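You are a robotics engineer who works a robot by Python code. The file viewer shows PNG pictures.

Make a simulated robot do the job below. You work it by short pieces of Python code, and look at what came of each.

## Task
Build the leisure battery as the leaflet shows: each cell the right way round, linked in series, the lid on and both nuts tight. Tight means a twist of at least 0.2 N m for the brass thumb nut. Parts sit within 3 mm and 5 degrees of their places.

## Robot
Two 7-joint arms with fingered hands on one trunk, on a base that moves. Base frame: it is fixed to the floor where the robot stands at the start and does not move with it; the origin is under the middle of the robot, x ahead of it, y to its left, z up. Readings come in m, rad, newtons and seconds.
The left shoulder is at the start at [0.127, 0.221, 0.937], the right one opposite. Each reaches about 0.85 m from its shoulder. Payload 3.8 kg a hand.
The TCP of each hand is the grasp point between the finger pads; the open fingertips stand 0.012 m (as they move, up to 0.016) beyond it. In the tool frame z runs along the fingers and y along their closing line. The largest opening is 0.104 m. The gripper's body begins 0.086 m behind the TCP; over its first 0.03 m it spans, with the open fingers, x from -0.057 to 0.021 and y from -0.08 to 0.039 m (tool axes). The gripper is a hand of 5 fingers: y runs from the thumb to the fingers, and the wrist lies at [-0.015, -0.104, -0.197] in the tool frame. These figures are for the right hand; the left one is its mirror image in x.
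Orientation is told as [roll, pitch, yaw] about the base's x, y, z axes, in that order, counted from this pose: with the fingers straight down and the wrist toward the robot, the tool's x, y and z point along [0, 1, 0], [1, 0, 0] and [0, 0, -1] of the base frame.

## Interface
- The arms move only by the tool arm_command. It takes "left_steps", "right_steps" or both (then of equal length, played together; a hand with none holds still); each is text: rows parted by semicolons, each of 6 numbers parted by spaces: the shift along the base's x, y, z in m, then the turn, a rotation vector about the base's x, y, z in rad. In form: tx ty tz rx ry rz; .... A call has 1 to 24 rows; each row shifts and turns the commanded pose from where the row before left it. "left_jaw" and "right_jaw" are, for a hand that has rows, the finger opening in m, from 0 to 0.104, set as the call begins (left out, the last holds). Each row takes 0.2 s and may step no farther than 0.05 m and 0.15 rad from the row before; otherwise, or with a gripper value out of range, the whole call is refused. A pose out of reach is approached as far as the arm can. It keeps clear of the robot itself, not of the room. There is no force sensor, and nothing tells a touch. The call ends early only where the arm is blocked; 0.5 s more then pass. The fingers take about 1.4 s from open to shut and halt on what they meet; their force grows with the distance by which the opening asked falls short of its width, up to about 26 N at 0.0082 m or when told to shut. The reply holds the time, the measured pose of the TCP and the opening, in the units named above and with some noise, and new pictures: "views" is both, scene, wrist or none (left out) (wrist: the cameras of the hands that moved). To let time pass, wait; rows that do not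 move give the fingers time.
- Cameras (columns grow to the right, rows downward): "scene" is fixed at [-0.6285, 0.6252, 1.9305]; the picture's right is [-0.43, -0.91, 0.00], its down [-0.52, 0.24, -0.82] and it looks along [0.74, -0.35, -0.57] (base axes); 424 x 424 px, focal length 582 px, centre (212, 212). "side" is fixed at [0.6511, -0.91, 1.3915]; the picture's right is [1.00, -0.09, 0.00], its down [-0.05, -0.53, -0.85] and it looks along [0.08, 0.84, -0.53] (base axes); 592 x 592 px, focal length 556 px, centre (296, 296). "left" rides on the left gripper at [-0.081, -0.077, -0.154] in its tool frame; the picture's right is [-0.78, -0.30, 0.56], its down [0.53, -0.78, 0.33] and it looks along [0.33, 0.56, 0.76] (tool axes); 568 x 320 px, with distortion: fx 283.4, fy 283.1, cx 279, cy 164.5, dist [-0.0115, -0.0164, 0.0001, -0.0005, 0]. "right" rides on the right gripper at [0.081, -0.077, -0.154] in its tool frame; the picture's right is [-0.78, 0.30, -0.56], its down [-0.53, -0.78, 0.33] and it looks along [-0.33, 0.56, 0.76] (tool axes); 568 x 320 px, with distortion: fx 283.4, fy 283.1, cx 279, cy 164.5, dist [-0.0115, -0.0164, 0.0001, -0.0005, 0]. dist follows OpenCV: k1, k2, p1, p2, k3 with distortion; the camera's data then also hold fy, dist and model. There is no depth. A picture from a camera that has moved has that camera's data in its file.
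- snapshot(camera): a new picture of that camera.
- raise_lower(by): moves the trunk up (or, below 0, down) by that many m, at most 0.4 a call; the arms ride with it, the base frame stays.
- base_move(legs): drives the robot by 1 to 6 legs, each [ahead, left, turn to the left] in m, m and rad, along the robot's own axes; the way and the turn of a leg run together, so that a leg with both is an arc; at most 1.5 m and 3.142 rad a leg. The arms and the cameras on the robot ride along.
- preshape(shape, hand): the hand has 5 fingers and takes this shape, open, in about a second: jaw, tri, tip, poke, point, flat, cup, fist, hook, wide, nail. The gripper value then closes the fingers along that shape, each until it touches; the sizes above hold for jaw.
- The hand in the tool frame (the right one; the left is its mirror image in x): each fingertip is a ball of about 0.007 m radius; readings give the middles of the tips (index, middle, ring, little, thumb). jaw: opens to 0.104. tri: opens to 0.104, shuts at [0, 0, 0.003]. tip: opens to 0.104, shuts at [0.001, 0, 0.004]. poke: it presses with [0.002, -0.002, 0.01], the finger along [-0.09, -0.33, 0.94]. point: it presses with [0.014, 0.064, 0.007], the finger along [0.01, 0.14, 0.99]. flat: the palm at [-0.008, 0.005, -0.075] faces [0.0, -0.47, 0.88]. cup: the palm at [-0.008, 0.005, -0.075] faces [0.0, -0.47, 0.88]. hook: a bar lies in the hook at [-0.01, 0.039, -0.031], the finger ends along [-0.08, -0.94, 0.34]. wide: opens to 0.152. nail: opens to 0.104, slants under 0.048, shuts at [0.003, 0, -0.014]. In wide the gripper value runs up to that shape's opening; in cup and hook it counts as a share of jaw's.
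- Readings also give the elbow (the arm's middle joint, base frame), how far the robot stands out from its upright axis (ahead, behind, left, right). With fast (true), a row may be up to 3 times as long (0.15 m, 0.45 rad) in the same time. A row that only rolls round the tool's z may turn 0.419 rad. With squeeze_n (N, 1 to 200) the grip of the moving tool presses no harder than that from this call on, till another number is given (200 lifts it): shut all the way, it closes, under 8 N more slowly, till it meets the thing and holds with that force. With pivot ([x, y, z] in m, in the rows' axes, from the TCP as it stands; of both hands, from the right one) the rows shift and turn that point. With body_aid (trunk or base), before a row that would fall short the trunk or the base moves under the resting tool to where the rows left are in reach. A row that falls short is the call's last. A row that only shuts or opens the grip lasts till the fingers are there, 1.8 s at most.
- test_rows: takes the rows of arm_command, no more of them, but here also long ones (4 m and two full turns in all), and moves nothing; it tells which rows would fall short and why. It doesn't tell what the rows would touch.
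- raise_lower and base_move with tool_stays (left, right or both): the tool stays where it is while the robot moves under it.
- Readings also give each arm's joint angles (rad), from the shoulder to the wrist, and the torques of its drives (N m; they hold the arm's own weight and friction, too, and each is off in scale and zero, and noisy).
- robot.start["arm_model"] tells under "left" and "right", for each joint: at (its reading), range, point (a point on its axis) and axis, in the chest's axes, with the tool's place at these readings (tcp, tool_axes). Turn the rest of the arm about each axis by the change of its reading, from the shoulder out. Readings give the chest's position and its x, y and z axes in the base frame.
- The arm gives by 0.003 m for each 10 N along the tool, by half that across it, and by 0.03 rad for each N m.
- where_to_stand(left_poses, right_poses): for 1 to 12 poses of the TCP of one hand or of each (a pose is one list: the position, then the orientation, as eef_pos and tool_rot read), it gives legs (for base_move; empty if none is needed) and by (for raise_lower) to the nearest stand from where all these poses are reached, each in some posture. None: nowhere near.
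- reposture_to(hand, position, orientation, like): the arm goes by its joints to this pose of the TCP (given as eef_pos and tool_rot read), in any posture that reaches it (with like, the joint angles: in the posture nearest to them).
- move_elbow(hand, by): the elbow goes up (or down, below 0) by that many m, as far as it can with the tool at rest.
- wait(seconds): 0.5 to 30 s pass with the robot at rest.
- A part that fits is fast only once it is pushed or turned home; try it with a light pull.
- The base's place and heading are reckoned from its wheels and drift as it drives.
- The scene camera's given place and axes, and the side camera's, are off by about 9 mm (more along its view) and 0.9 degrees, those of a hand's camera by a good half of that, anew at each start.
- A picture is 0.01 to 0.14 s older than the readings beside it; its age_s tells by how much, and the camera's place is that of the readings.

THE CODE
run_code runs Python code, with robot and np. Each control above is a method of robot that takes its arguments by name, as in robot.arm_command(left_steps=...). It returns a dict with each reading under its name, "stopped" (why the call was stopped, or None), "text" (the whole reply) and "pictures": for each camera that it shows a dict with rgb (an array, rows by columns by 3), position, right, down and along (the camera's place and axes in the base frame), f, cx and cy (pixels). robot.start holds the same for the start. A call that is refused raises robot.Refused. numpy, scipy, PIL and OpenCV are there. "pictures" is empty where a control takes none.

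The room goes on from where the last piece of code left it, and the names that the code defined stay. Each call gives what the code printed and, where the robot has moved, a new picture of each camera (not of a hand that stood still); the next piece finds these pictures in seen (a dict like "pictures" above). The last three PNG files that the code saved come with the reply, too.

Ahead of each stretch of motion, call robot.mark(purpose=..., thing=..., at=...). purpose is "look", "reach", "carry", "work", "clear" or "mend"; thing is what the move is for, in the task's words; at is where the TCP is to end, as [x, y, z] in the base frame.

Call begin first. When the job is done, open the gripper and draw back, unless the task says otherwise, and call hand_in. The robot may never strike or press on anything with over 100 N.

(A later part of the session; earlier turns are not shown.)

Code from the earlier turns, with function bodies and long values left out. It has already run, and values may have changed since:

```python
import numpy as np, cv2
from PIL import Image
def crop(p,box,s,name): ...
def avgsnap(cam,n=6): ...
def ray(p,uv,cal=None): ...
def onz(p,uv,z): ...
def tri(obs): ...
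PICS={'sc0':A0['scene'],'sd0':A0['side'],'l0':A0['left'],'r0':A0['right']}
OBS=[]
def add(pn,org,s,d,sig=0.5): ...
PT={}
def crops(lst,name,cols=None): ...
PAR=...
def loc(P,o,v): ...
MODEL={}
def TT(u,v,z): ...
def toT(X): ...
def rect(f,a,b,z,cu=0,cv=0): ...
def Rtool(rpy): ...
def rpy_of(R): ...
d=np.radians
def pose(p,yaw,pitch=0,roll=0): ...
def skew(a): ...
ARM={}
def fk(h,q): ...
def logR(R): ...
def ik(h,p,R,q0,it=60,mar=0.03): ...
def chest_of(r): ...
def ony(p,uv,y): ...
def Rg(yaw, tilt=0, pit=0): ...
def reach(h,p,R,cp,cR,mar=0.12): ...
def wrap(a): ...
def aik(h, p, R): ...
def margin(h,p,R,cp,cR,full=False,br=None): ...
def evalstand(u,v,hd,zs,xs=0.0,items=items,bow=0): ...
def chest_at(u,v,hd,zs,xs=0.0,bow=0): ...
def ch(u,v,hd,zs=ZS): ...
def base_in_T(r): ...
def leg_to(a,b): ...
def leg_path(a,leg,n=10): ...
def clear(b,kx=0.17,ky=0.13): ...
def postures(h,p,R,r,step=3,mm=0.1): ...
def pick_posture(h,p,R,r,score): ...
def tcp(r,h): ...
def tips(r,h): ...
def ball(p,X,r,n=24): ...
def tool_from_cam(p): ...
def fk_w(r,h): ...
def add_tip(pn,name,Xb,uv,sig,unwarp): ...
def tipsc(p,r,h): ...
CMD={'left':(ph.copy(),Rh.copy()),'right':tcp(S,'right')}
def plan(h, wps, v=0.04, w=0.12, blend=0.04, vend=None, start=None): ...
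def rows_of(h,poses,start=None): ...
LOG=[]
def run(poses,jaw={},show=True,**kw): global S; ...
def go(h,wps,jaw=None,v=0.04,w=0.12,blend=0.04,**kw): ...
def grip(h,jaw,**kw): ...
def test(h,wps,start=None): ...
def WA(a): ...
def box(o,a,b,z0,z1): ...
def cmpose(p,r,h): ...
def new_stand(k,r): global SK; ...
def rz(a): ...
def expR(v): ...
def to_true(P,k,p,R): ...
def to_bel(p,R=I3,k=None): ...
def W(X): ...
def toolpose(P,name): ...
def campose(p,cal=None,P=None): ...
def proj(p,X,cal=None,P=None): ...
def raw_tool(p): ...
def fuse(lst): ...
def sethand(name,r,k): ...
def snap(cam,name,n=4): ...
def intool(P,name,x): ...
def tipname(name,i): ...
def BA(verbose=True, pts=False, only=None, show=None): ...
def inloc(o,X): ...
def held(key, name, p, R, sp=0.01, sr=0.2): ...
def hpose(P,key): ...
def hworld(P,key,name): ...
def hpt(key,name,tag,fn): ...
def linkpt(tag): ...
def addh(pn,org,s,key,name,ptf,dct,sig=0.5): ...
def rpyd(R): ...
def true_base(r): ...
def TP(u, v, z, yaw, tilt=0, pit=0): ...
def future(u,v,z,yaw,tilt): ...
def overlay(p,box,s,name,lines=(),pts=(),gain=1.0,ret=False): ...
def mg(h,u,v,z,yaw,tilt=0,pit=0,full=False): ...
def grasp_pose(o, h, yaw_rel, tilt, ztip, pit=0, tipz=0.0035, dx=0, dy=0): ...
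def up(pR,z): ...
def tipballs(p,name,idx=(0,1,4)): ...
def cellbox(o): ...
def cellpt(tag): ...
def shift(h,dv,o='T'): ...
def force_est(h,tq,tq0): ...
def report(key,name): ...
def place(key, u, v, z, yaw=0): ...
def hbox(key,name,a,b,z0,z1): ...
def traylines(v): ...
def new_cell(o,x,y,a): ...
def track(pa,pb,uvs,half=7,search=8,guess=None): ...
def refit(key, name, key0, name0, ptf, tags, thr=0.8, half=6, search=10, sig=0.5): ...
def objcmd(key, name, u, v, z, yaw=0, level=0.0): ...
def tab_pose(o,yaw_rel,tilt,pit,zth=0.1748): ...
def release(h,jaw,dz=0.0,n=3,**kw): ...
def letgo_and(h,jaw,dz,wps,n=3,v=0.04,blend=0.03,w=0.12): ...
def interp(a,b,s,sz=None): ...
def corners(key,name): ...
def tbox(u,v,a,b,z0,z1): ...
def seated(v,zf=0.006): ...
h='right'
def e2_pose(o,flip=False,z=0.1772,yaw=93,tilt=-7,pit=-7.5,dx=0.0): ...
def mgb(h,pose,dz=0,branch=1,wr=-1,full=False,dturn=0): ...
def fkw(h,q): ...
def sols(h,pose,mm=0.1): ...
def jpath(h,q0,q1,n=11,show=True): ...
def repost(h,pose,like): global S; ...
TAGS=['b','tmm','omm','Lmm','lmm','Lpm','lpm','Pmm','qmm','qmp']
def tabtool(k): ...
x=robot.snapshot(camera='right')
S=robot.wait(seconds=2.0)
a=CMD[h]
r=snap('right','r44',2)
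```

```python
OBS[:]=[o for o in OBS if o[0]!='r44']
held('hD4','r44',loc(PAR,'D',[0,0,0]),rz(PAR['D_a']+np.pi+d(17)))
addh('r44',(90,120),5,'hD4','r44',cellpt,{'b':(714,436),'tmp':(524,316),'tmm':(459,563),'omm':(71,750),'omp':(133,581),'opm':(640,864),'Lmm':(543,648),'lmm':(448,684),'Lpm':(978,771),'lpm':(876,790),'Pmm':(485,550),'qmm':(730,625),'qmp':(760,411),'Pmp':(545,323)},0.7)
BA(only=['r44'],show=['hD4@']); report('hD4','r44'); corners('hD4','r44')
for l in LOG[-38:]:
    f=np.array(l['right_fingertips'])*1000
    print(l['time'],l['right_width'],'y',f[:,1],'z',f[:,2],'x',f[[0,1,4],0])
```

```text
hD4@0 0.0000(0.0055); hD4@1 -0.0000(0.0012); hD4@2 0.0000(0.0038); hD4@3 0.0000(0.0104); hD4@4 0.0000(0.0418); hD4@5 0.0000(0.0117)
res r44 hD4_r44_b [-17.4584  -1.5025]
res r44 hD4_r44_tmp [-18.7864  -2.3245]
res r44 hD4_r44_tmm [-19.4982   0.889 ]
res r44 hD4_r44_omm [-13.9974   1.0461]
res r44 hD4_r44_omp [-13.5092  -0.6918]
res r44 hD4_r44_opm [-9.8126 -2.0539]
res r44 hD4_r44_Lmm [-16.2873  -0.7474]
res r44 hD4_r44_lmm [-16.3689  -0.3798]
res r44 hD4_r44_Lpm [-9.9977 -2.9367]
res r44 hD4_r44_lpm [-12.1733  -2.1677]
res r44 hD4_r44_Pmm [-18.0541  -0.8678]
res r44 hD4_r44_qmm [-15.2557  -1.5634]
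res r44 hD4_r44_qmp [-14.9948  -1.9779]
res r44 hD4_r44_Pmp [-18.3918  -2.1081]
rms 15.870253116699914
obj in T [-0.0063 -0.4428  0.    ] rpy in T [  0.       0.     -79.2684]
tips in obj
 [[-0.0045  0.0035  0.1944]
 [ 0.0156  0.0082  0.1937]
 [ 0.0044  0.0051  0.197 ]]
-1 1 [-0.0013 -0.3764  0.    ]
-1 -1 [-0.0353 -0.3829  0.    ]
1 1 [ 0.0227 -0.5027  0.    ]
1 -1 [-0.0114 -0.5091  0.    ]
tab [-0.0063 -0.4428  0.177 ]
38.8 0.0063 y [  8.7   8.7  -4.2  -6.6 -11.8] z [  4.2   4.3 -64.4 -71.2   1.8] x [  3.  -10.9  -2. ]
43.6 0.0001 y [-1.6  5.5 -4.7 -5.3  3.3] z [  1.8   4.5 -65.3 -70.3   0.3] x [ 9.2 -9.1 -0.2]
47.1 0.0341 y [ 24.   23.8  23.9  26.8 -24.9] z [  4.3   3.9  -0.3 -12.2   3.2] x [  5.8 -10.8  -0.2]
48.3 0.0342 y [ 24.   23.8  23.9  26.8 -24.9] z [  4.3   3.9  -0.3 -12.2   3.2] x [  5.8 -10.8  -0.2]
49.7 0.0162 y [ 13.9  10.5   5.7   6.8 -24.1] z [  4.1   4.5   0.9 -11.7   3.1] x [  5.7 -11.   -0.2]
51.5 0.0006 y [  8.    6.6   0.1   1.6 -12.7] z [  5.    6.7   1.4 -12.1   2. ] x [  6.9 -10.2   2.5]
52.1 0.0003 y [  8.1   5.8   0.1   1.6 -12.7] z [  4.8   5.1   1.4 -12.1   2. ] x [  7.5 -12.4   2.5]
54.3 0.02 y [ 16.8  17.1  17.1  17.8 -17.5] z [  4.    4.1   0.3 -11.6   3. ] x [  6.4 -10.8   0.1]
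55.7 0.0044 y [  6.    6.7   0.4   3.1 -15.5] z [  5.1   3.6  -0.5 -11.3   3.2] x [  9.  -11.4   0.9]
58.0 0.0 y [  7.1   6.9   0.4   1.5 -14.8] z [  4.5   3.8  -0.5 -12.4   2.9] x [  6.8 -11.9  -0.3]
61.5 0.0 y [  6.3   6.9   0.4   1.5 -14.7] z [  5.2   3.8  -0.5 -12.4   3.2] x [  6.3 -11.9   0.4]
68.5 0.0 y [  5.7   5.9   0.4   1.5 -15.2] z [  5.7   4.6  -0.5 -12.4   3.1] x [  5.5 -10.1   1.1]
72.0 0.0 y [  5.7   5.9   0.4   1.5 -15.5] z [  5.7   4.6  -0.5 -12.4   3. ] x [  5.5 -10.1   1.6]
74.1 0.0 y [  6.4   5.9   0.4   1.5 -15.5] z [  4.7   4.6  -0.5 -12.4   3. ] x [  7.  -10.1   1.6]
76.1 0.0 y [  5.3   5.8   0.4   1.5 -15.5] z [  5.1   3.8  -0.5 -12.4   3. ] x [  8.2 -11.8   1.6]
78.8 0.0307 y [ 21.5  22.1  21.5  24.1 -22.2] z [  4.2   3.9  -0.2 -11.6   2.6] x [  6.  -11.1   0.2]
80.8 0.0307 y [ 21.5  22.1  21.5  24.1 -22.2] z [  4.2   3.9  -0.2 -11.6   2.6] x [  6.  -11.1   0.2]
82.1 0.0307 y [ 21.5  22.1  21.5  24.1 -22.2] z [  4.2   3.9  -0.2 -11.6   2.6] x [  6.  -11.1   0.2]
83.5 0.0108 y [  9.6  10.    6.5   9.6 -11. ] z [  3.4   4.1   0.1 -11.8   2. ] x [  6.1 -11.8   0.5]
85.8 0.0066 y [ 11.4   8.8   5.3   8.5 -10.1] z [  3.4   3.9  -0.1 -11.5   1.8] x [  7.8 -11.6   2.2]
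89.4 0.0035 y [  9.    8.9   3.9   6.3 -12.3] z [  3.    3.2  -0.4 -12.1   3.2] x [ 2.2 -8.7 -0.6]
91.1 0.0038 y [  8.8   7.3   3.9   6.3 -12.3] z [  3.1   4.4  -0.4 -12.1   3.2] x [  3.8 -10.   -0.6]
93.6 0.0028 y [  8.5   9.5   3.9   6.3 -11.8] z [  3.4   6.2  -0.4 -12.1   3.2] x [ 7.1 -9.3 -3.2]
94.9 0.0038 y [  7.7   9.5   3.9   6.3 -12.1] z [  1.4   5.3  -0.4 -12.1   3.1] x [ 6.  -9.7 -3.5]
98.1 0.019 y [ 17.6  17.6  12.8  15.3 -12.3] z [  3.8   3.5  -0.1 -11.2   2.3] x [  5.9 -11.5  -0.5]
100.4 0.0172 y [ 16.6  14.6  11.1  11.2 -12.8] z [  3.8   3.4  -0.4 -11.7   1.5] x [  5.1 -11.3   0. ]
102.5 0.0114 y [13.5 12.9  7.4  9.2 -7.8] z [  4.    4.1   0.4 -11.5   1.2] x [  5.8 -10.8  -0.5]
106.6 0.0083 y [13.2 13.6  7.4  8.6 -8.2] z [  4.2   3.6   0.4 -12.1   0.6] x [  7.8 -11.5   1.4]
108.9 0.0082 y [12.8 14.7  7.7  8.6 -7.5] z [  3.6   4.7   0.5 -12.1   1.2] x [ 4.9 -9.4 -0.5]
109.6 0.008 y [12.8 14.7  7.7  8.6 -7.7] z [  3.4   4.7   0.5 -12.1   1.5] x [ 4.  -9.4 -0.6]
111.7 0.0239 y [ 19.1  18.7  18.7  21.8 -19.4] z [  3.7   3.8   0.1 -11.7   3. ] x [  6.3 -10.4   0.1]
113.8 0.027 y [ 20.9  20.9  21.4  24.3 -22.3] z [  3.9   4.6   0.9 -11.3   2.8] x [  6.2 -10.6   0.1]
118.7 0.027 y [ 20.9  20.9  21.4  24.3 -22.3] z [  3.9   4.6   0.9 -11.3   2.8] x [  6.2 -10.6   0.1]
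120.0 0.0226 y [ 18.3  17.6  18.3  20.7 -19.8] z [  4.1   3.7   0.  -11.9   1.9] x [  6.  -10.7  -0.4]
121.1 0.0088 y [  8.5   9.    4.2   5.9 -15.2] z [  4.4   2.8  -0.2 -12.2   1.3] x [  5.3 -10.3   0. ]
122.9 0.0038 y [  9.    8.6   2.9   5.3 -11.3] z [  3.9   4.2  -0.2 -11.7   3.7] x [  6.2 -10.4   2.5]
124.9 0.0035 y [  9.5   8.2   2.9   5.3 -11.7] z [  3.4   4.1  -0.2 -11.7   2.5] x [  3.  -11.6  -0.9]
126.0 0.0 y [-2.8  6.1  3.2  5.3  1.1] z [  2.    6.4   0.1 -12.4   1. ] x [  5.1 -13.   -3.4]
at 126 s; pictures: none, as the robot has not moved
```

```python
OBS[:]=[o for o in OBS if o[0]!='r44']
for k in [k for k in MODEL if k.startswith('hD4_')]: del MODEL[k]
new_cell('F',PAR['D_x'],PAR['D_y']-0.005,PAR['D_a']+np.pi+d(17))
add('r44',(90,120),5,{'F'+k:v for k,v in {'b':(714,436),'tmp':(524,316),'tmm':(459,563),'omm':(71,750),'omp':(133,581),'opm':(640,864),'Lmm':(543,648),'lmm':(448,684),'Lpm':(978,771),'lpm':(876,790),'Pmm':(485,550),'qmm':(730,625),'qmp':(760,411),'Pmp':(545,323)}.items()},0.7)
BA(only=['r44'],show=['F_']); print(toT(loc(PAR,'F',[0,0,0])),np.degrees(PAR['F_a']-PAR['T_a']))
L=box('F',PAR['cl'],PAR['cw'],0,PAR['ch'])+box('F',PAR['tl'],PAR['tw'],PAR['ch'],PAR['th'])
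overlay(PICS['r44'],(90,120,360,320),5,'a.png',L+tipballs(PICS['r44'],'r44'),[PT['Fr'],PT['Fb']])
overlay(PICS['sd44'],(290,280,430,500),6,'b.png',L+tipballs(PICS['sd44'],'r44'),[PT['Fr'],PT['Fb']])
def mgg(h,pose,dz=0,dback=0):
    cp,cR=chest_of(S); cp=cp+[0,0,dz]-dback*np.array([np.cos(.527),np.sin(.527),0])
    Q,E,L=aik(h,cR.T@(pose[0]-cp),cR.T@pose[1])
    if Q is None: return -9
    lim=ARM[h]['lim']; m=np.minimum(Q-lim[:,0],lim[:,1]-Q).min(1)
    ok=(Q[:,5]<0)&((Q[:,2]<0.3) if h=='right' else (Q[:,2]<0.3)); m=np.where(ok,m,-3); i=m.argmax()
    return float(round(m[i],2))
for dz in(0,0.1):
  for pit in(0,-10,10):
    print(dz,pit,[mgg(h,TP(u,v,z,yw,0,pit),dz) for u,v,z,yw in[(0,-.45,.15,-79),(0,-.45,.25,-70),(0,-.3,.34,-40),(0,-.19,.385,-20),(0,-.08,.385,0),(0,.022,.385,0),(0,.022,.27,0),(0,.022,.155,0),(.233,.022,.15,-6),(0,.066,.27,0),(0,.066,.155,0)]])
```

```text
F_x 0.7745(0.0008); F_y -0.3811(0.0007); F_a 300.70deg(0.24)
res r44 Flpm [-1.9641  0.0383]
res r44 FPmm [ 1.465  -0.6726]
rms 0.9541332383155
[-0.0032 -0.454   0.    ] 279.0965709373255
0 0 [0.46, 0.39, 0.16, 0.16, 0.2, 0.35, 0.22, 0.24, 0.83, 0.32, 0.35]
0 -10 [0.4, 0.29, 0.03, 0.03, 0.06, 0.23, 0.12, 0.17, 0.82, 0.23, 0.28]
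0 10 [0.55, 0.51, 0.3, 0.3, 0.34, 0.48, 0.34, 0.34, 0.8, 0.44, 0.44]
0.1 0 [0.6, 0.42, 0.08, 0.02, 0.06, 0.23, 0.23, 0.39, 0.81, 0.34, 0.48]
0.1 -10 [0.52, 0.35, -0.02, -0.09, -0.06, 0.12, 0.16, 0.34, 0.85, 0.26, 0.44]
0.1 10 [0.66, 0.52, 0.21, 0.15, 0.2, 0.35, 0.33, 0.46, 0.74, 0.43, 0.56]
at 126 s; pictures: a.png, b.png
```

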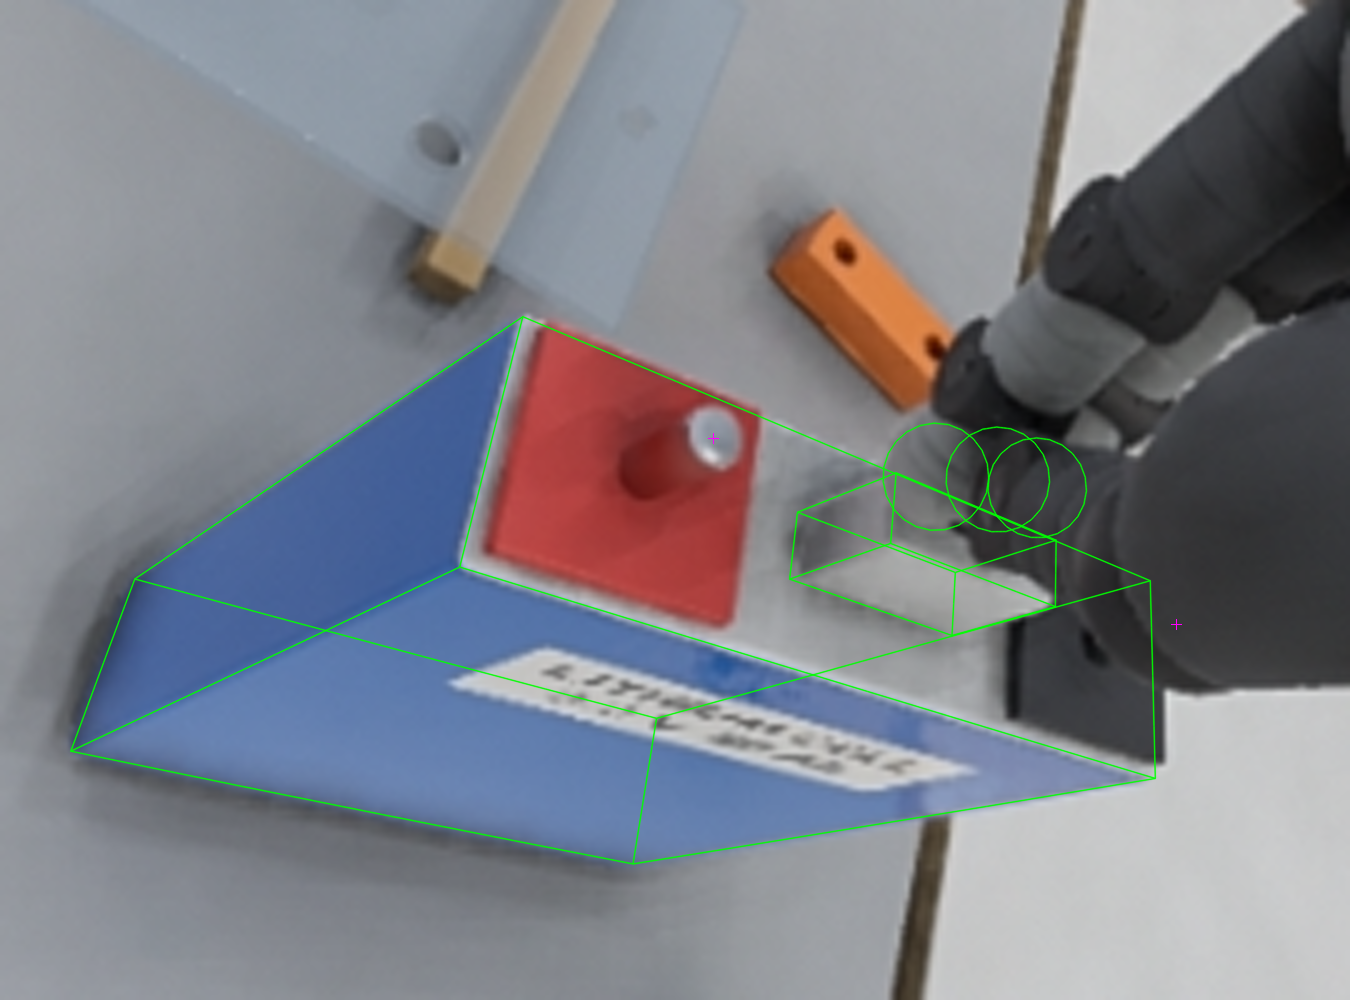

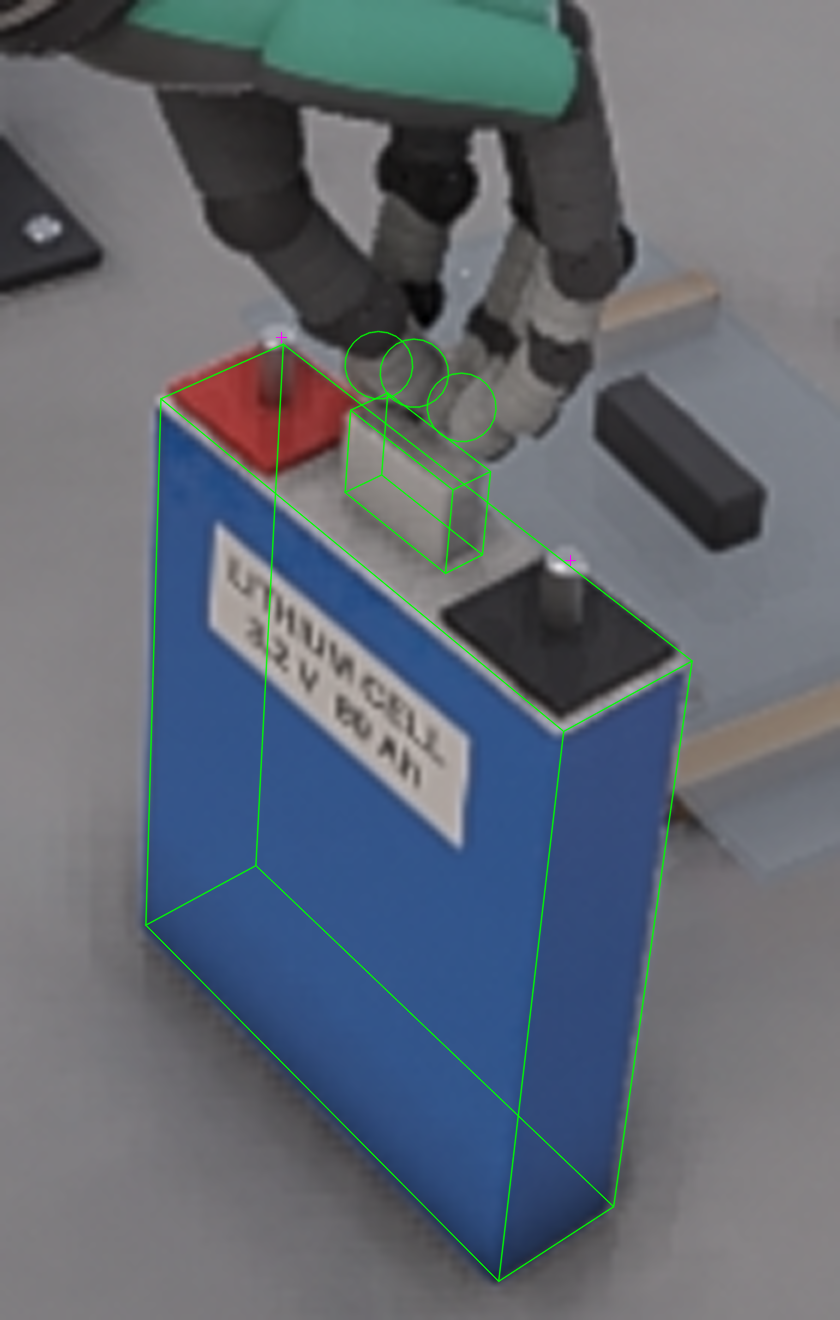

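```python
def wide_pose(o,z,tilt=0,pit=0,dy=0.0012,dx=0.0,yaw=0):
    return to_bel(loc(PAR,o,[dx,dy,z]),rz(PAR[o+'_a'])@Rg(yaw,tilt,pit))
preW=wide_pose('F',0.205,-8,0)
w1=up(CMD[h],0.035); w1b=interp(w1,preW,0.5); w1b[0][2]=w1[0][2]+0.003
t=test(h,[w1,w1b,preW,wide_pose('F',0.14,-8,0)])
if 'every row' in t:
    robot.mark(purpose='mend',thing='cell for slot 2: grip it anew by its end faces',at=[float(x) for x in wide_pose('F',0.14,-8,0)[0]])
    go(h,[w1,w1b,preW],v=0.03,w=0.14,blend=0.012)
    S=robot.preshape(shape='wide',hand=h); LOG.append(S)
    r=snap('right','r45',2); sd=snap('side','sd45'); print(S['right_width'],S['right_fingertips'])
    overlay(sd,(250,200,450,500),4,'b.png',L+tipballs(sd,'r45',range(5)),[PT['Fr'],PT['Fb']])
    overlay(r,(0,0,568,320),2.5,'a.png',L+tipballs(r,'r45',range(5)),[PT['Fr'],PT['Fb']])
```

```text
every row is in reach
right fingertips at the last pose, as now bent (base frame): [[0.776, -0.373, 0.918], [0.766, -0.39, 0.917], [0.752, -0.396, 0.925], [0.742, -0.404, 0.939], [0.771, -0.381, 0.92]]
right t 129.4 err mm [-0.   0.7 -0.3] rot [ 0.001  0.002 -0.004] w 0.0 q [0.981, 1.716, -1.018, 1.998, 1.026, -1.742, 1.817] elb [0.4927, -0.5011, 1.2298] tq [6.18, 5.39, 10.04, -1.01, -0.69, -0.36, -0.01]
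0.1444 [[0.0054, 0.077, -0.0111], [-0.0112, 0.0799, -0.0109], [-0.0289, 0.0779, -0.0137], [-0.0481, 0.0713, -0.0316], [-0.0029, -0.0793, -0.0094]]
at 130 s; pictures: scene, right, side, b.png, a.png
```

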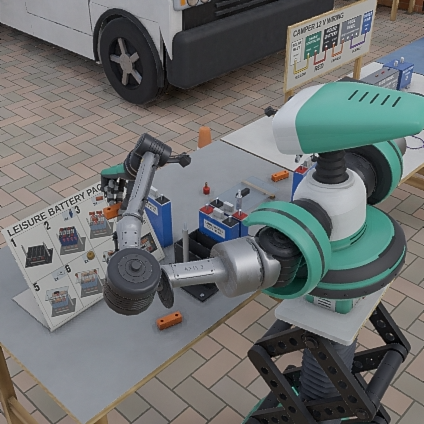

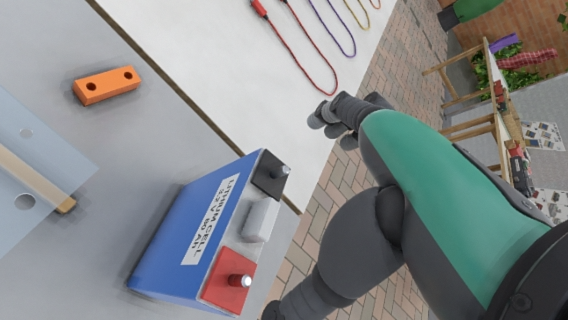

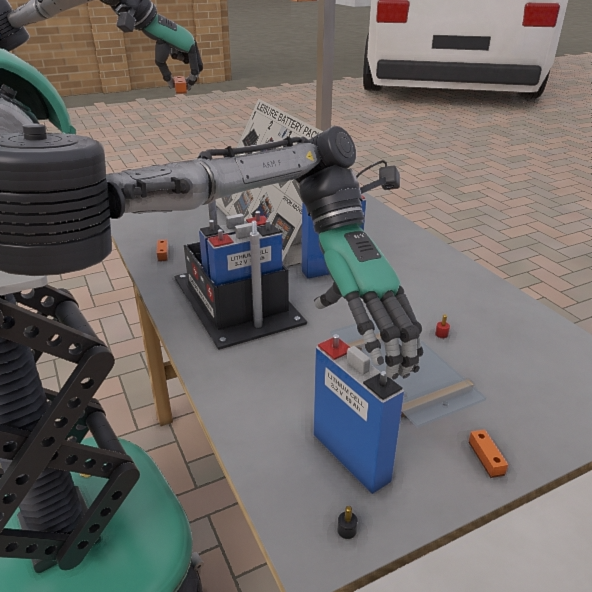

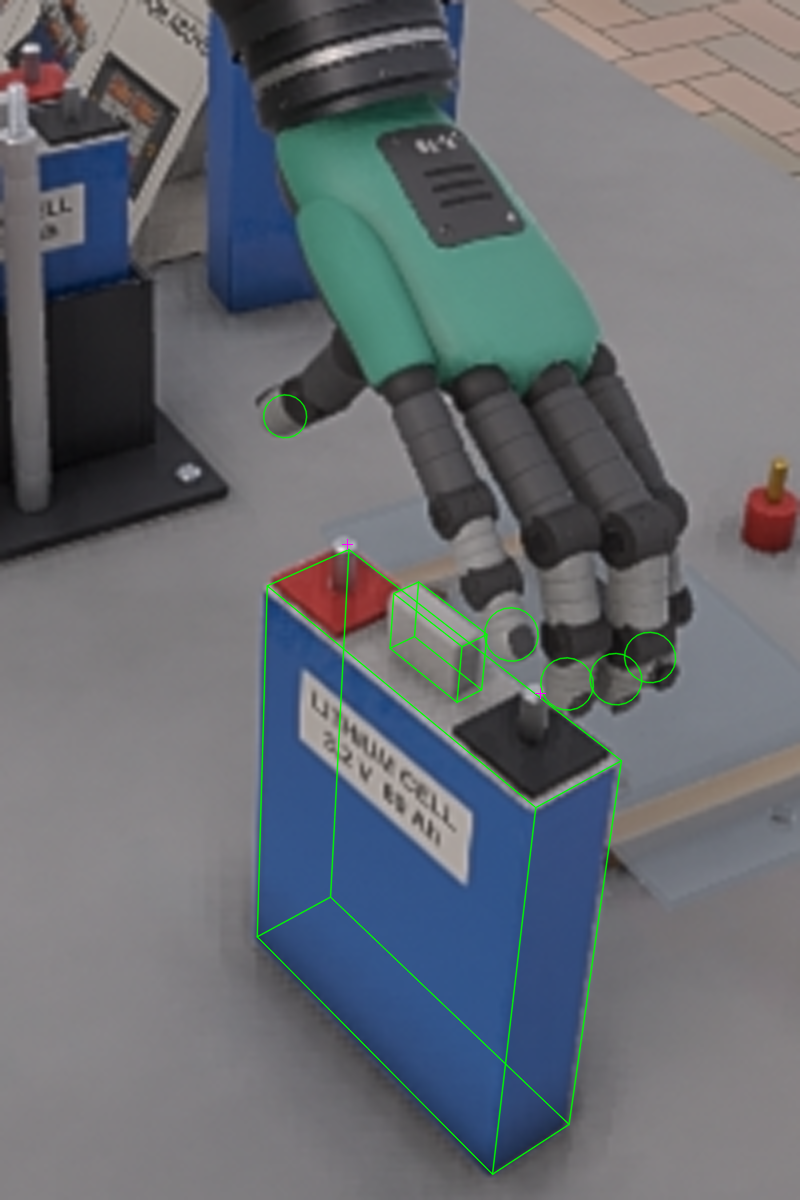

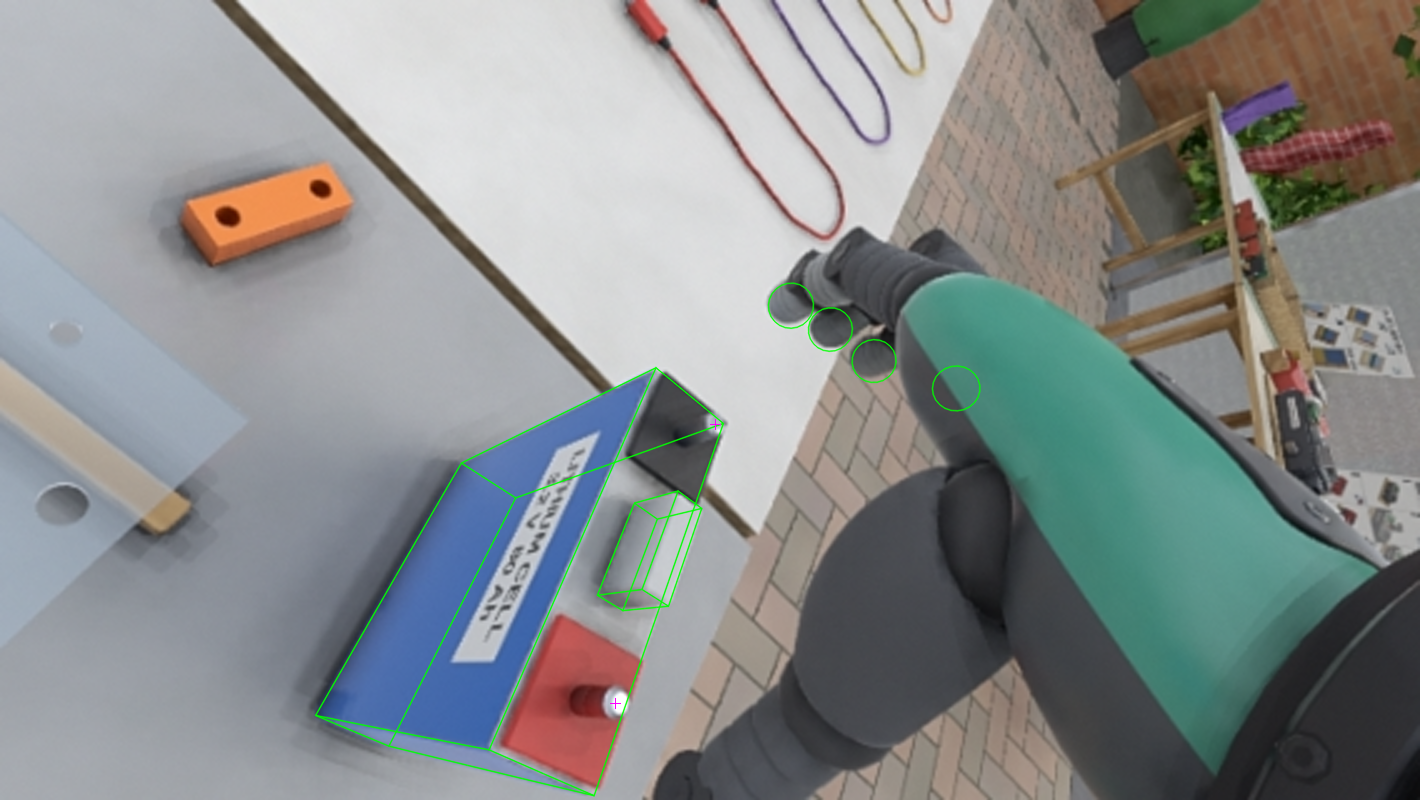

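```python
r=PICS['r45']; sd=PICS['sd45']; sc=snap('scene','sc45')
im=(np.clip((r['rgb']/255.)**0.6,0,1)*255).astype(np.uint8); crop(im,(240,80,440,320),5,'a.png')
im=(np.clip((sd['rgb']/255.)**0.6,0,1)*255).astype(np.uint8); crop(im,(300,250,430,390),9,'b.png')
```

```text
at 130 s; pictures: a.png, b.png
```

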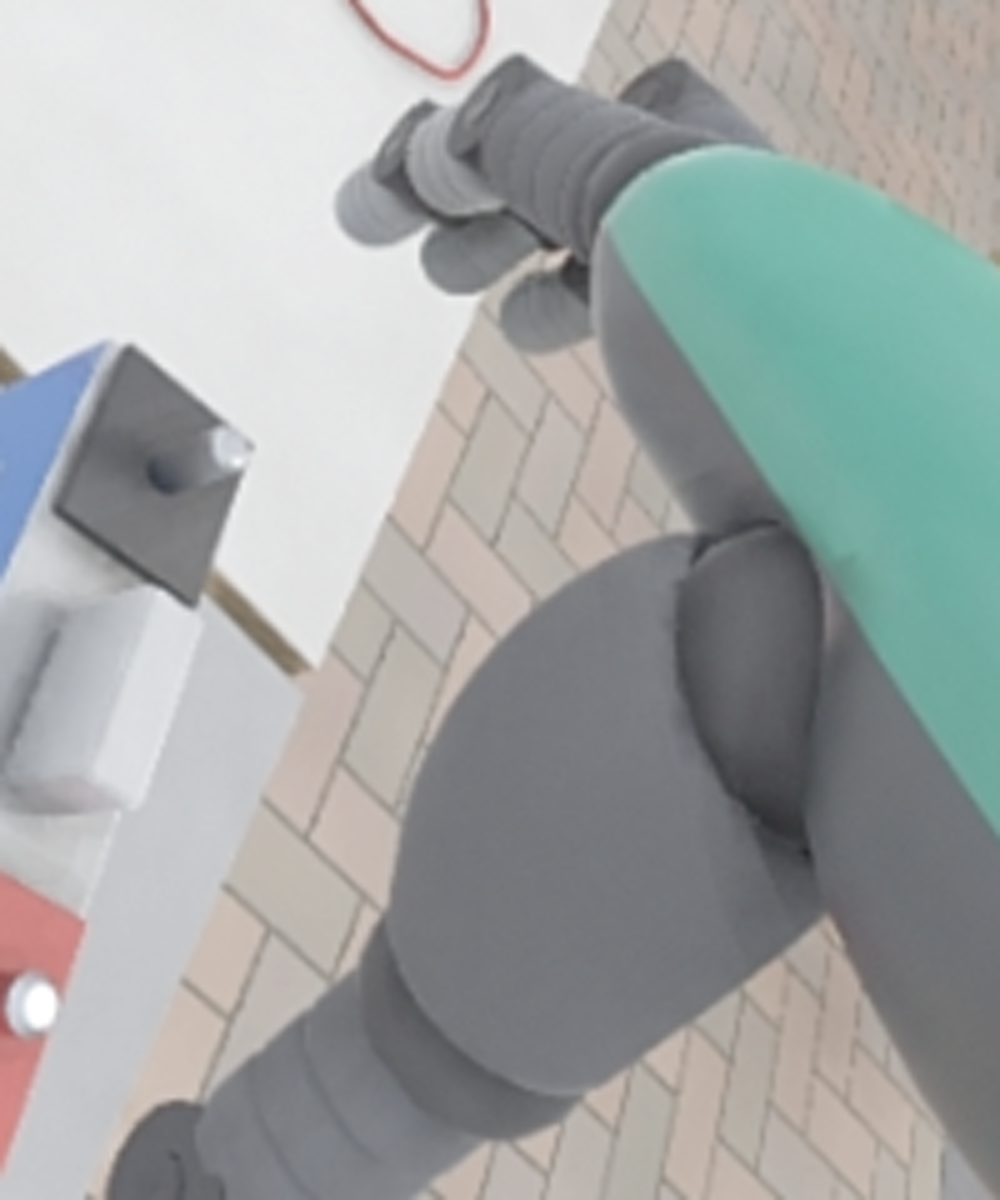

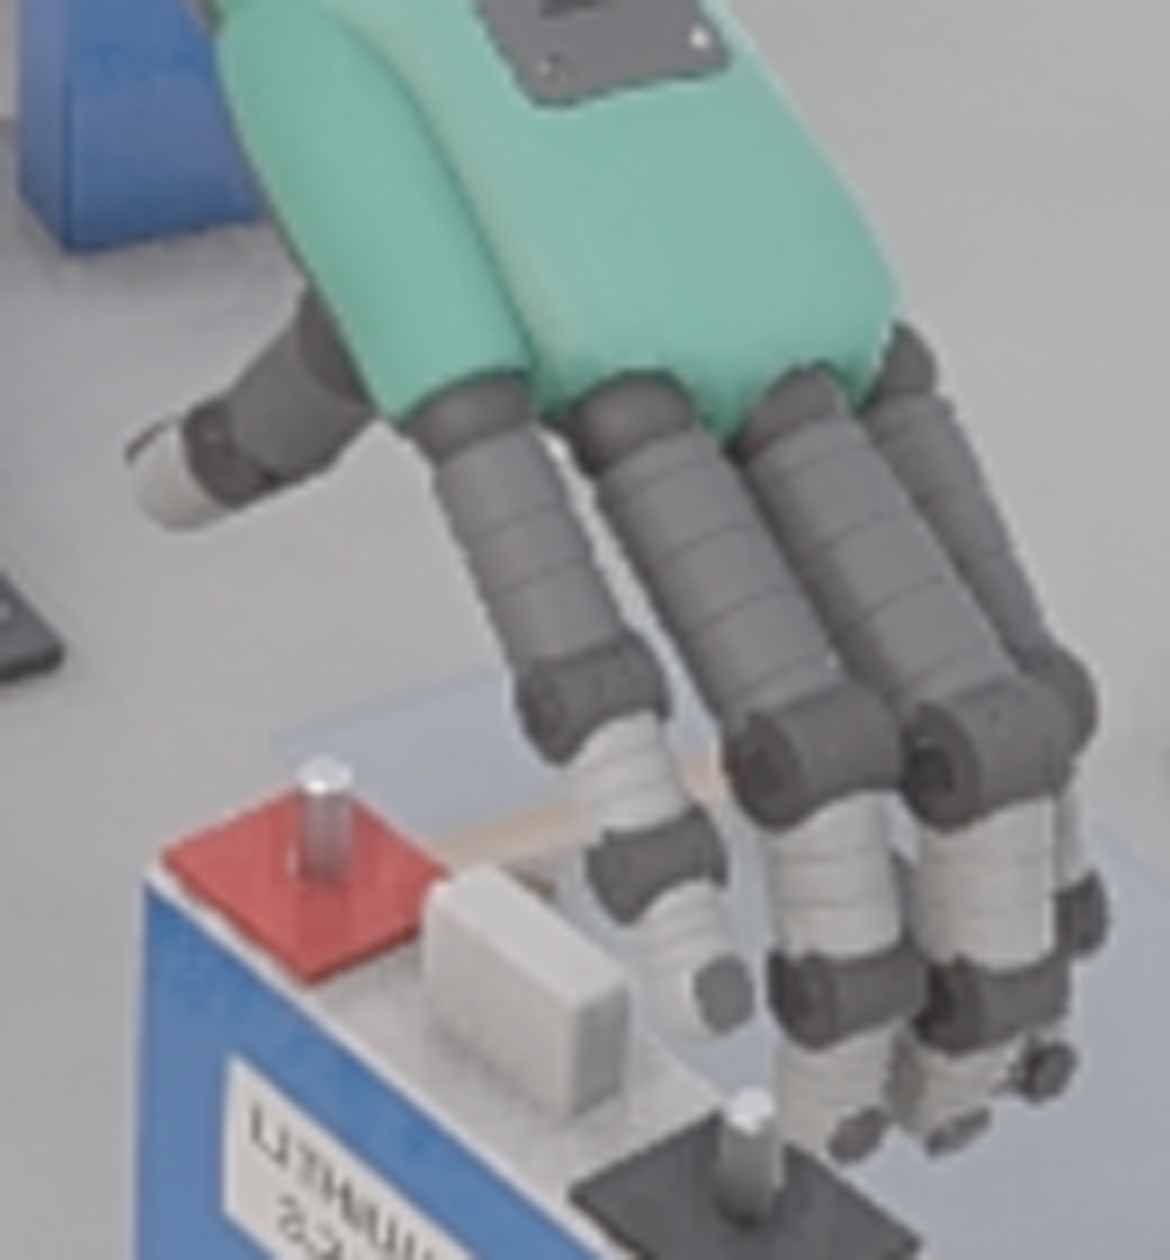

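```python
t0,Rt0=toolpose(PAR,'r45')
for n,a,b in[('thMCP',(480,1000),(350,335)),('thIP',(200,1190),(235,440)),('iPIP',(520,125),(1050,700)),('iDIP',(425,155),(1070,910))]:
    ua=np.array([240,80])+np.array(a)/5; ub=np.array([300,250])+np.array(b)/9
    X=tri([(r,ua),(sd,ub)]); print(n,np.round((X-t0)@Rt0,4),proj(r,X[None])-ua,proj(sd,X[None])-ub)
print(PICS['r45']['tips'])
```

```text
thMCP [-0.0083 -0.0437 -0.0516] [[2.1773 4.5634]] [[1.5508 0.7649]]
thIP [-0.0046 -0.0647 -0.0229] [[3.0651 7.848 ]] [[2.5747 1.3741]]
iPIP [ 0.0119  0.064  -0.05  ] [[-0.2137 -1.6771]] [[-0.9774  0.1624]]
iDIP [ 0.0105  0.076  -0.0267] [[-0.1889 -1.2991]] [[-0.8635  0.1266]]
[[ 0.0054  0.077  -0.0111]
 [-0.0112  0.0799 -0.0109]
 [-0.0289  0.0779 -0.0137]
 [-0.0481  0.0713 -0.0316]
 [-0.0029 -0.0793 -0.0094]]
at 130 s; pictures: none, as the robot has not moved
```

```python
def gam(p,g=0.7): return (np.clip((p['rgb']/255.)**g,0,1)*255).astype(np.uint8)
def mosaic(names,box,s,file,cols=2,g=0.7):
    x0,y0,x1,y1=box; ims=[]
    for n in names:
        im=cv2.resize(np.ascontiguousarray(gam(PICS[n],g)[y0:y1,x0:x1]),None,fx=s,fy=s,interpolation=cv2.INTER_CUBIC); cv2.putText(im,n,(5,25),0,0.9,(255,0,255),2); ims.append(im)
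    while len(ims)%cols: ims.append(np.zeros_like(ims[0]))
    Image.fromarray(np.vstack([np.hstack(ims[i:i+cols]) for i in range(0,len(ims),cols)])).save(file)
mosaic(['r15','r17','r20','r41','r43','r24'],(235,135,345,275),5,'a.png',3)
l7=snap('left','l7'); mosaic(['l5','l6','l7'],(220,140,350,280),4,'b.png',3)
print([k for k in PICS if k.startswith('sd')])
```

```text
['sd0', 'sd1', 'sd3', 'sd4', 'sd5', 'sd7', 'sd8', 'sd9', 'sd10', 'sd12', 'sd15', 'sd19', 'sd21', 'sd22', 'sd24', 'sd25', 'sd26', 'sd27', 'sd28', 'sd29', 'sd33', 'sd34', 'sd35', 'sd36', 'sd37', 'sd38', 'sd39', 'sd40', 'sd44', 'sd45']
at 130 s; pictures: a.png, b.png
```

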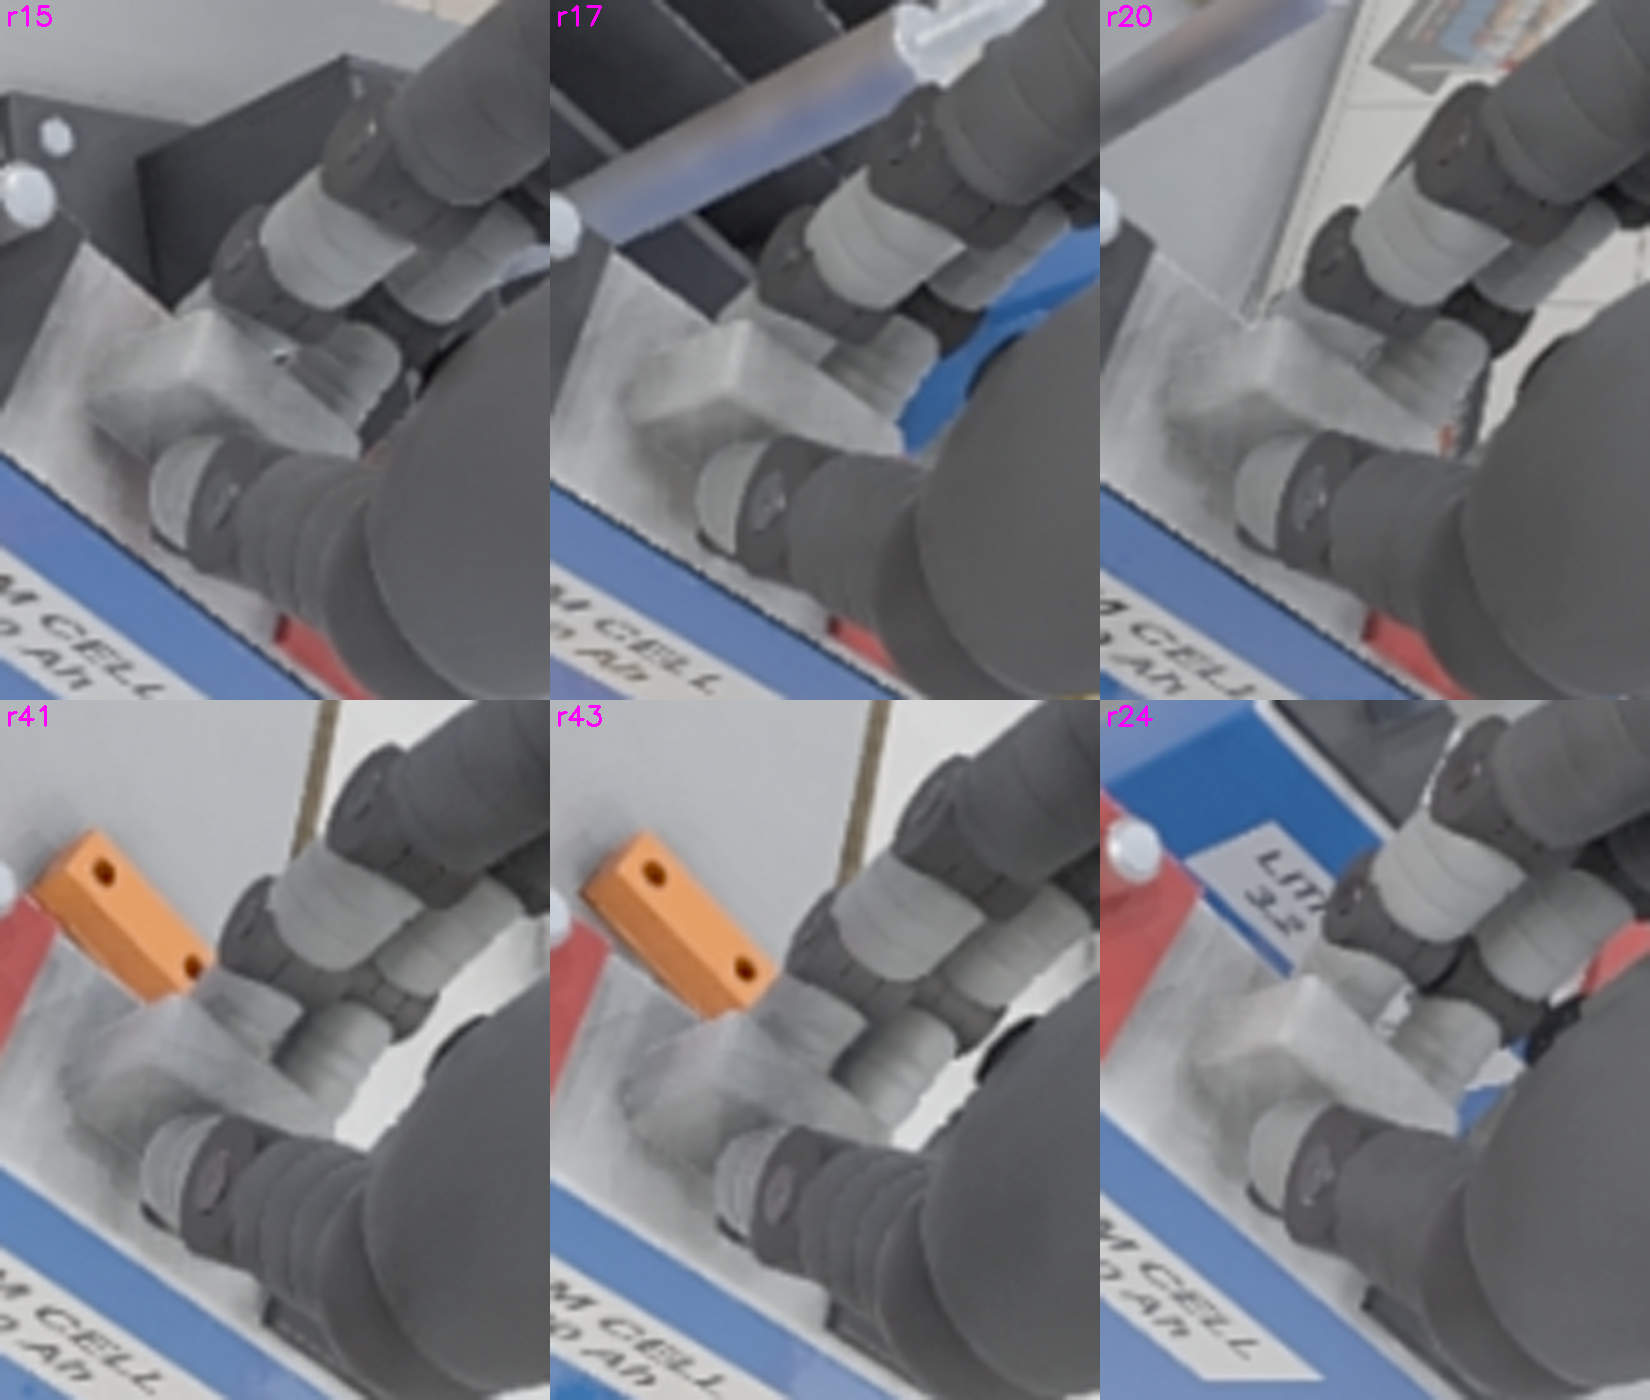

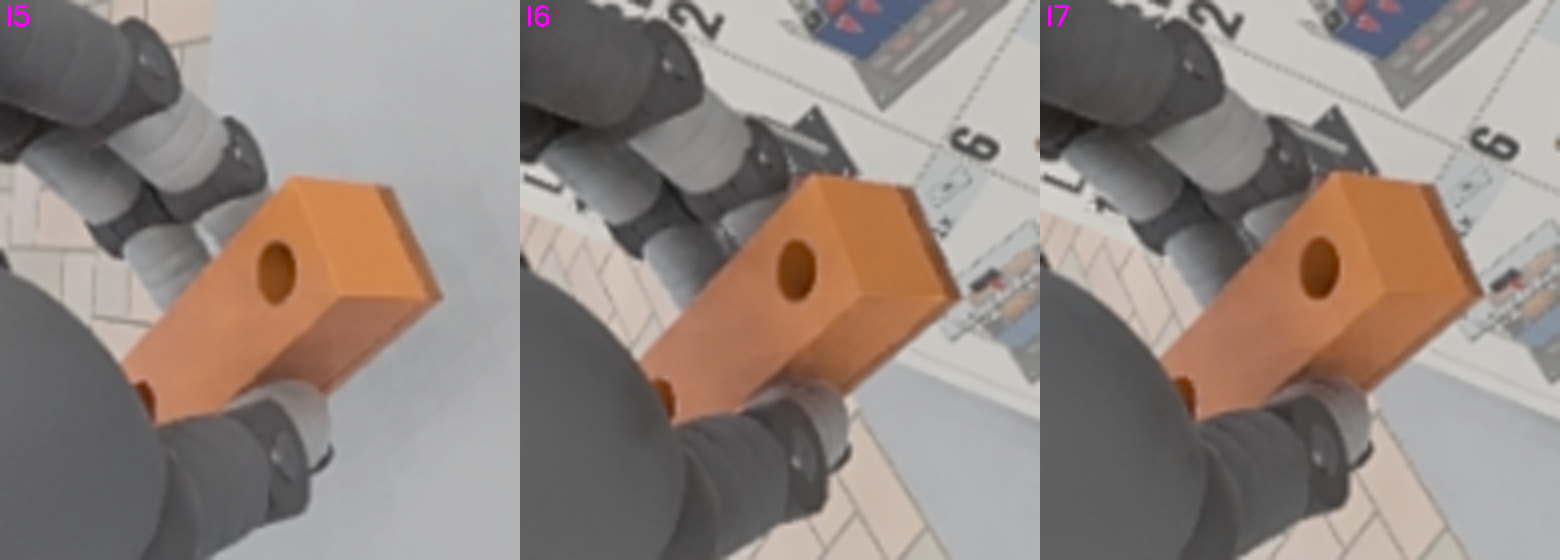

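```python
def body_pose(o,depth,tilt=0,pit=-1,dx=0.0,yaw=90):
    Rt=rz(PAR[o+'_a'])@Rg(yaw,tilt,pit)
    return to_bel(loc(PAR,o,[dx,0,PAR['ch']-depth])-Rt@np.array([0,0,0.0035]),Rt)
gB=body_pose('F',0.032,tilt=0,dx=-0.002)
pB=up(gB,0.072)
cw=[gB,up(gB,.06),TP(0,-.32,.29,35,0,-1),TP(0,-.19,.37,72,0,-1),TP(0,-.08,.37,90,0,-1),TP(0,.022,.36,90,0,-1),TP(0,.022,.25,90,0,-1),TP(0,.022,.185,90,0,-1)]
t=test(h,[interp(CMD[h],pB,.5),pB]+cw)
if 'every row' in t:
    robot.mark(purpose='mend',thing='cell for slot 2: grip it anew by its body',at=[float(x) for x in gB[0]])
    S=robot.preshape(shape='jaw',hand=h); LOG.append(S)
    go(h,[pB,gB],jaw=0.056,v=0.03,w=0.14,blend=0.012)
    r=snap('right','r46',2); sd=snap('side','sd46'); print(S['right_width'],S['right_fingertips'])
    overlay(sd,(270,240,450,500),4.5,'b.png',L+tipballs(sd,'r46',range(5)),[PT['Fr'],PT['Fb']])
    overlay(r,(100,60,420,320),4,'a.png',L+tipballs(r,'r46',range(5)),[PT['Fr'],PT['Fb']])
    print(np.round([inloc('F',intool(PAR,'r46',t)) for t in PICS['r46']['tips']],4))
```

```text
every row is in reach
right fingertips at the last pose, as now bent (base frame): [[0.565, 0.136, 0.979], [0.58, 0.144, 0.979], [0.596, 0.148, 0.981], [0.617, 0.151, 1.0], [0.632, -0.01, 0.977]]
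right t 135.1 err mm [ 0.5 -1.4 -2.3] rot [-0.002 -0.001 -0.004] w 0.0559 q [1.15, 2.039, -1.55, 1.923, 1.829, -0.44, -0.276] elb [0.4064, -0.5299, 1.259] tq [1.6, 5.01, 9.71, -0.81, 0.14, 0.94, 0.02]
0.0559 [[0.0056, 0.0361, 0.0045], [-0.0097, 0.0355, 0.0038], [-0.0273, 0.0352, -0.0009], [-0.0418, 0.0383, -0.0116], [-0.0002, -0.0363, 0.0038]]
[[-0.0065  0.0353  0.1295]
 [ 0.0088  0.0346  0.1302]
 [ 0.0264  0.0341  0.1349]
 [ 0.0409  0.037   0.1457]
 [-0.001  -0.0371  0.129 ]]
at 135 s; pictures: scene, right, side, b.png, a.png
```

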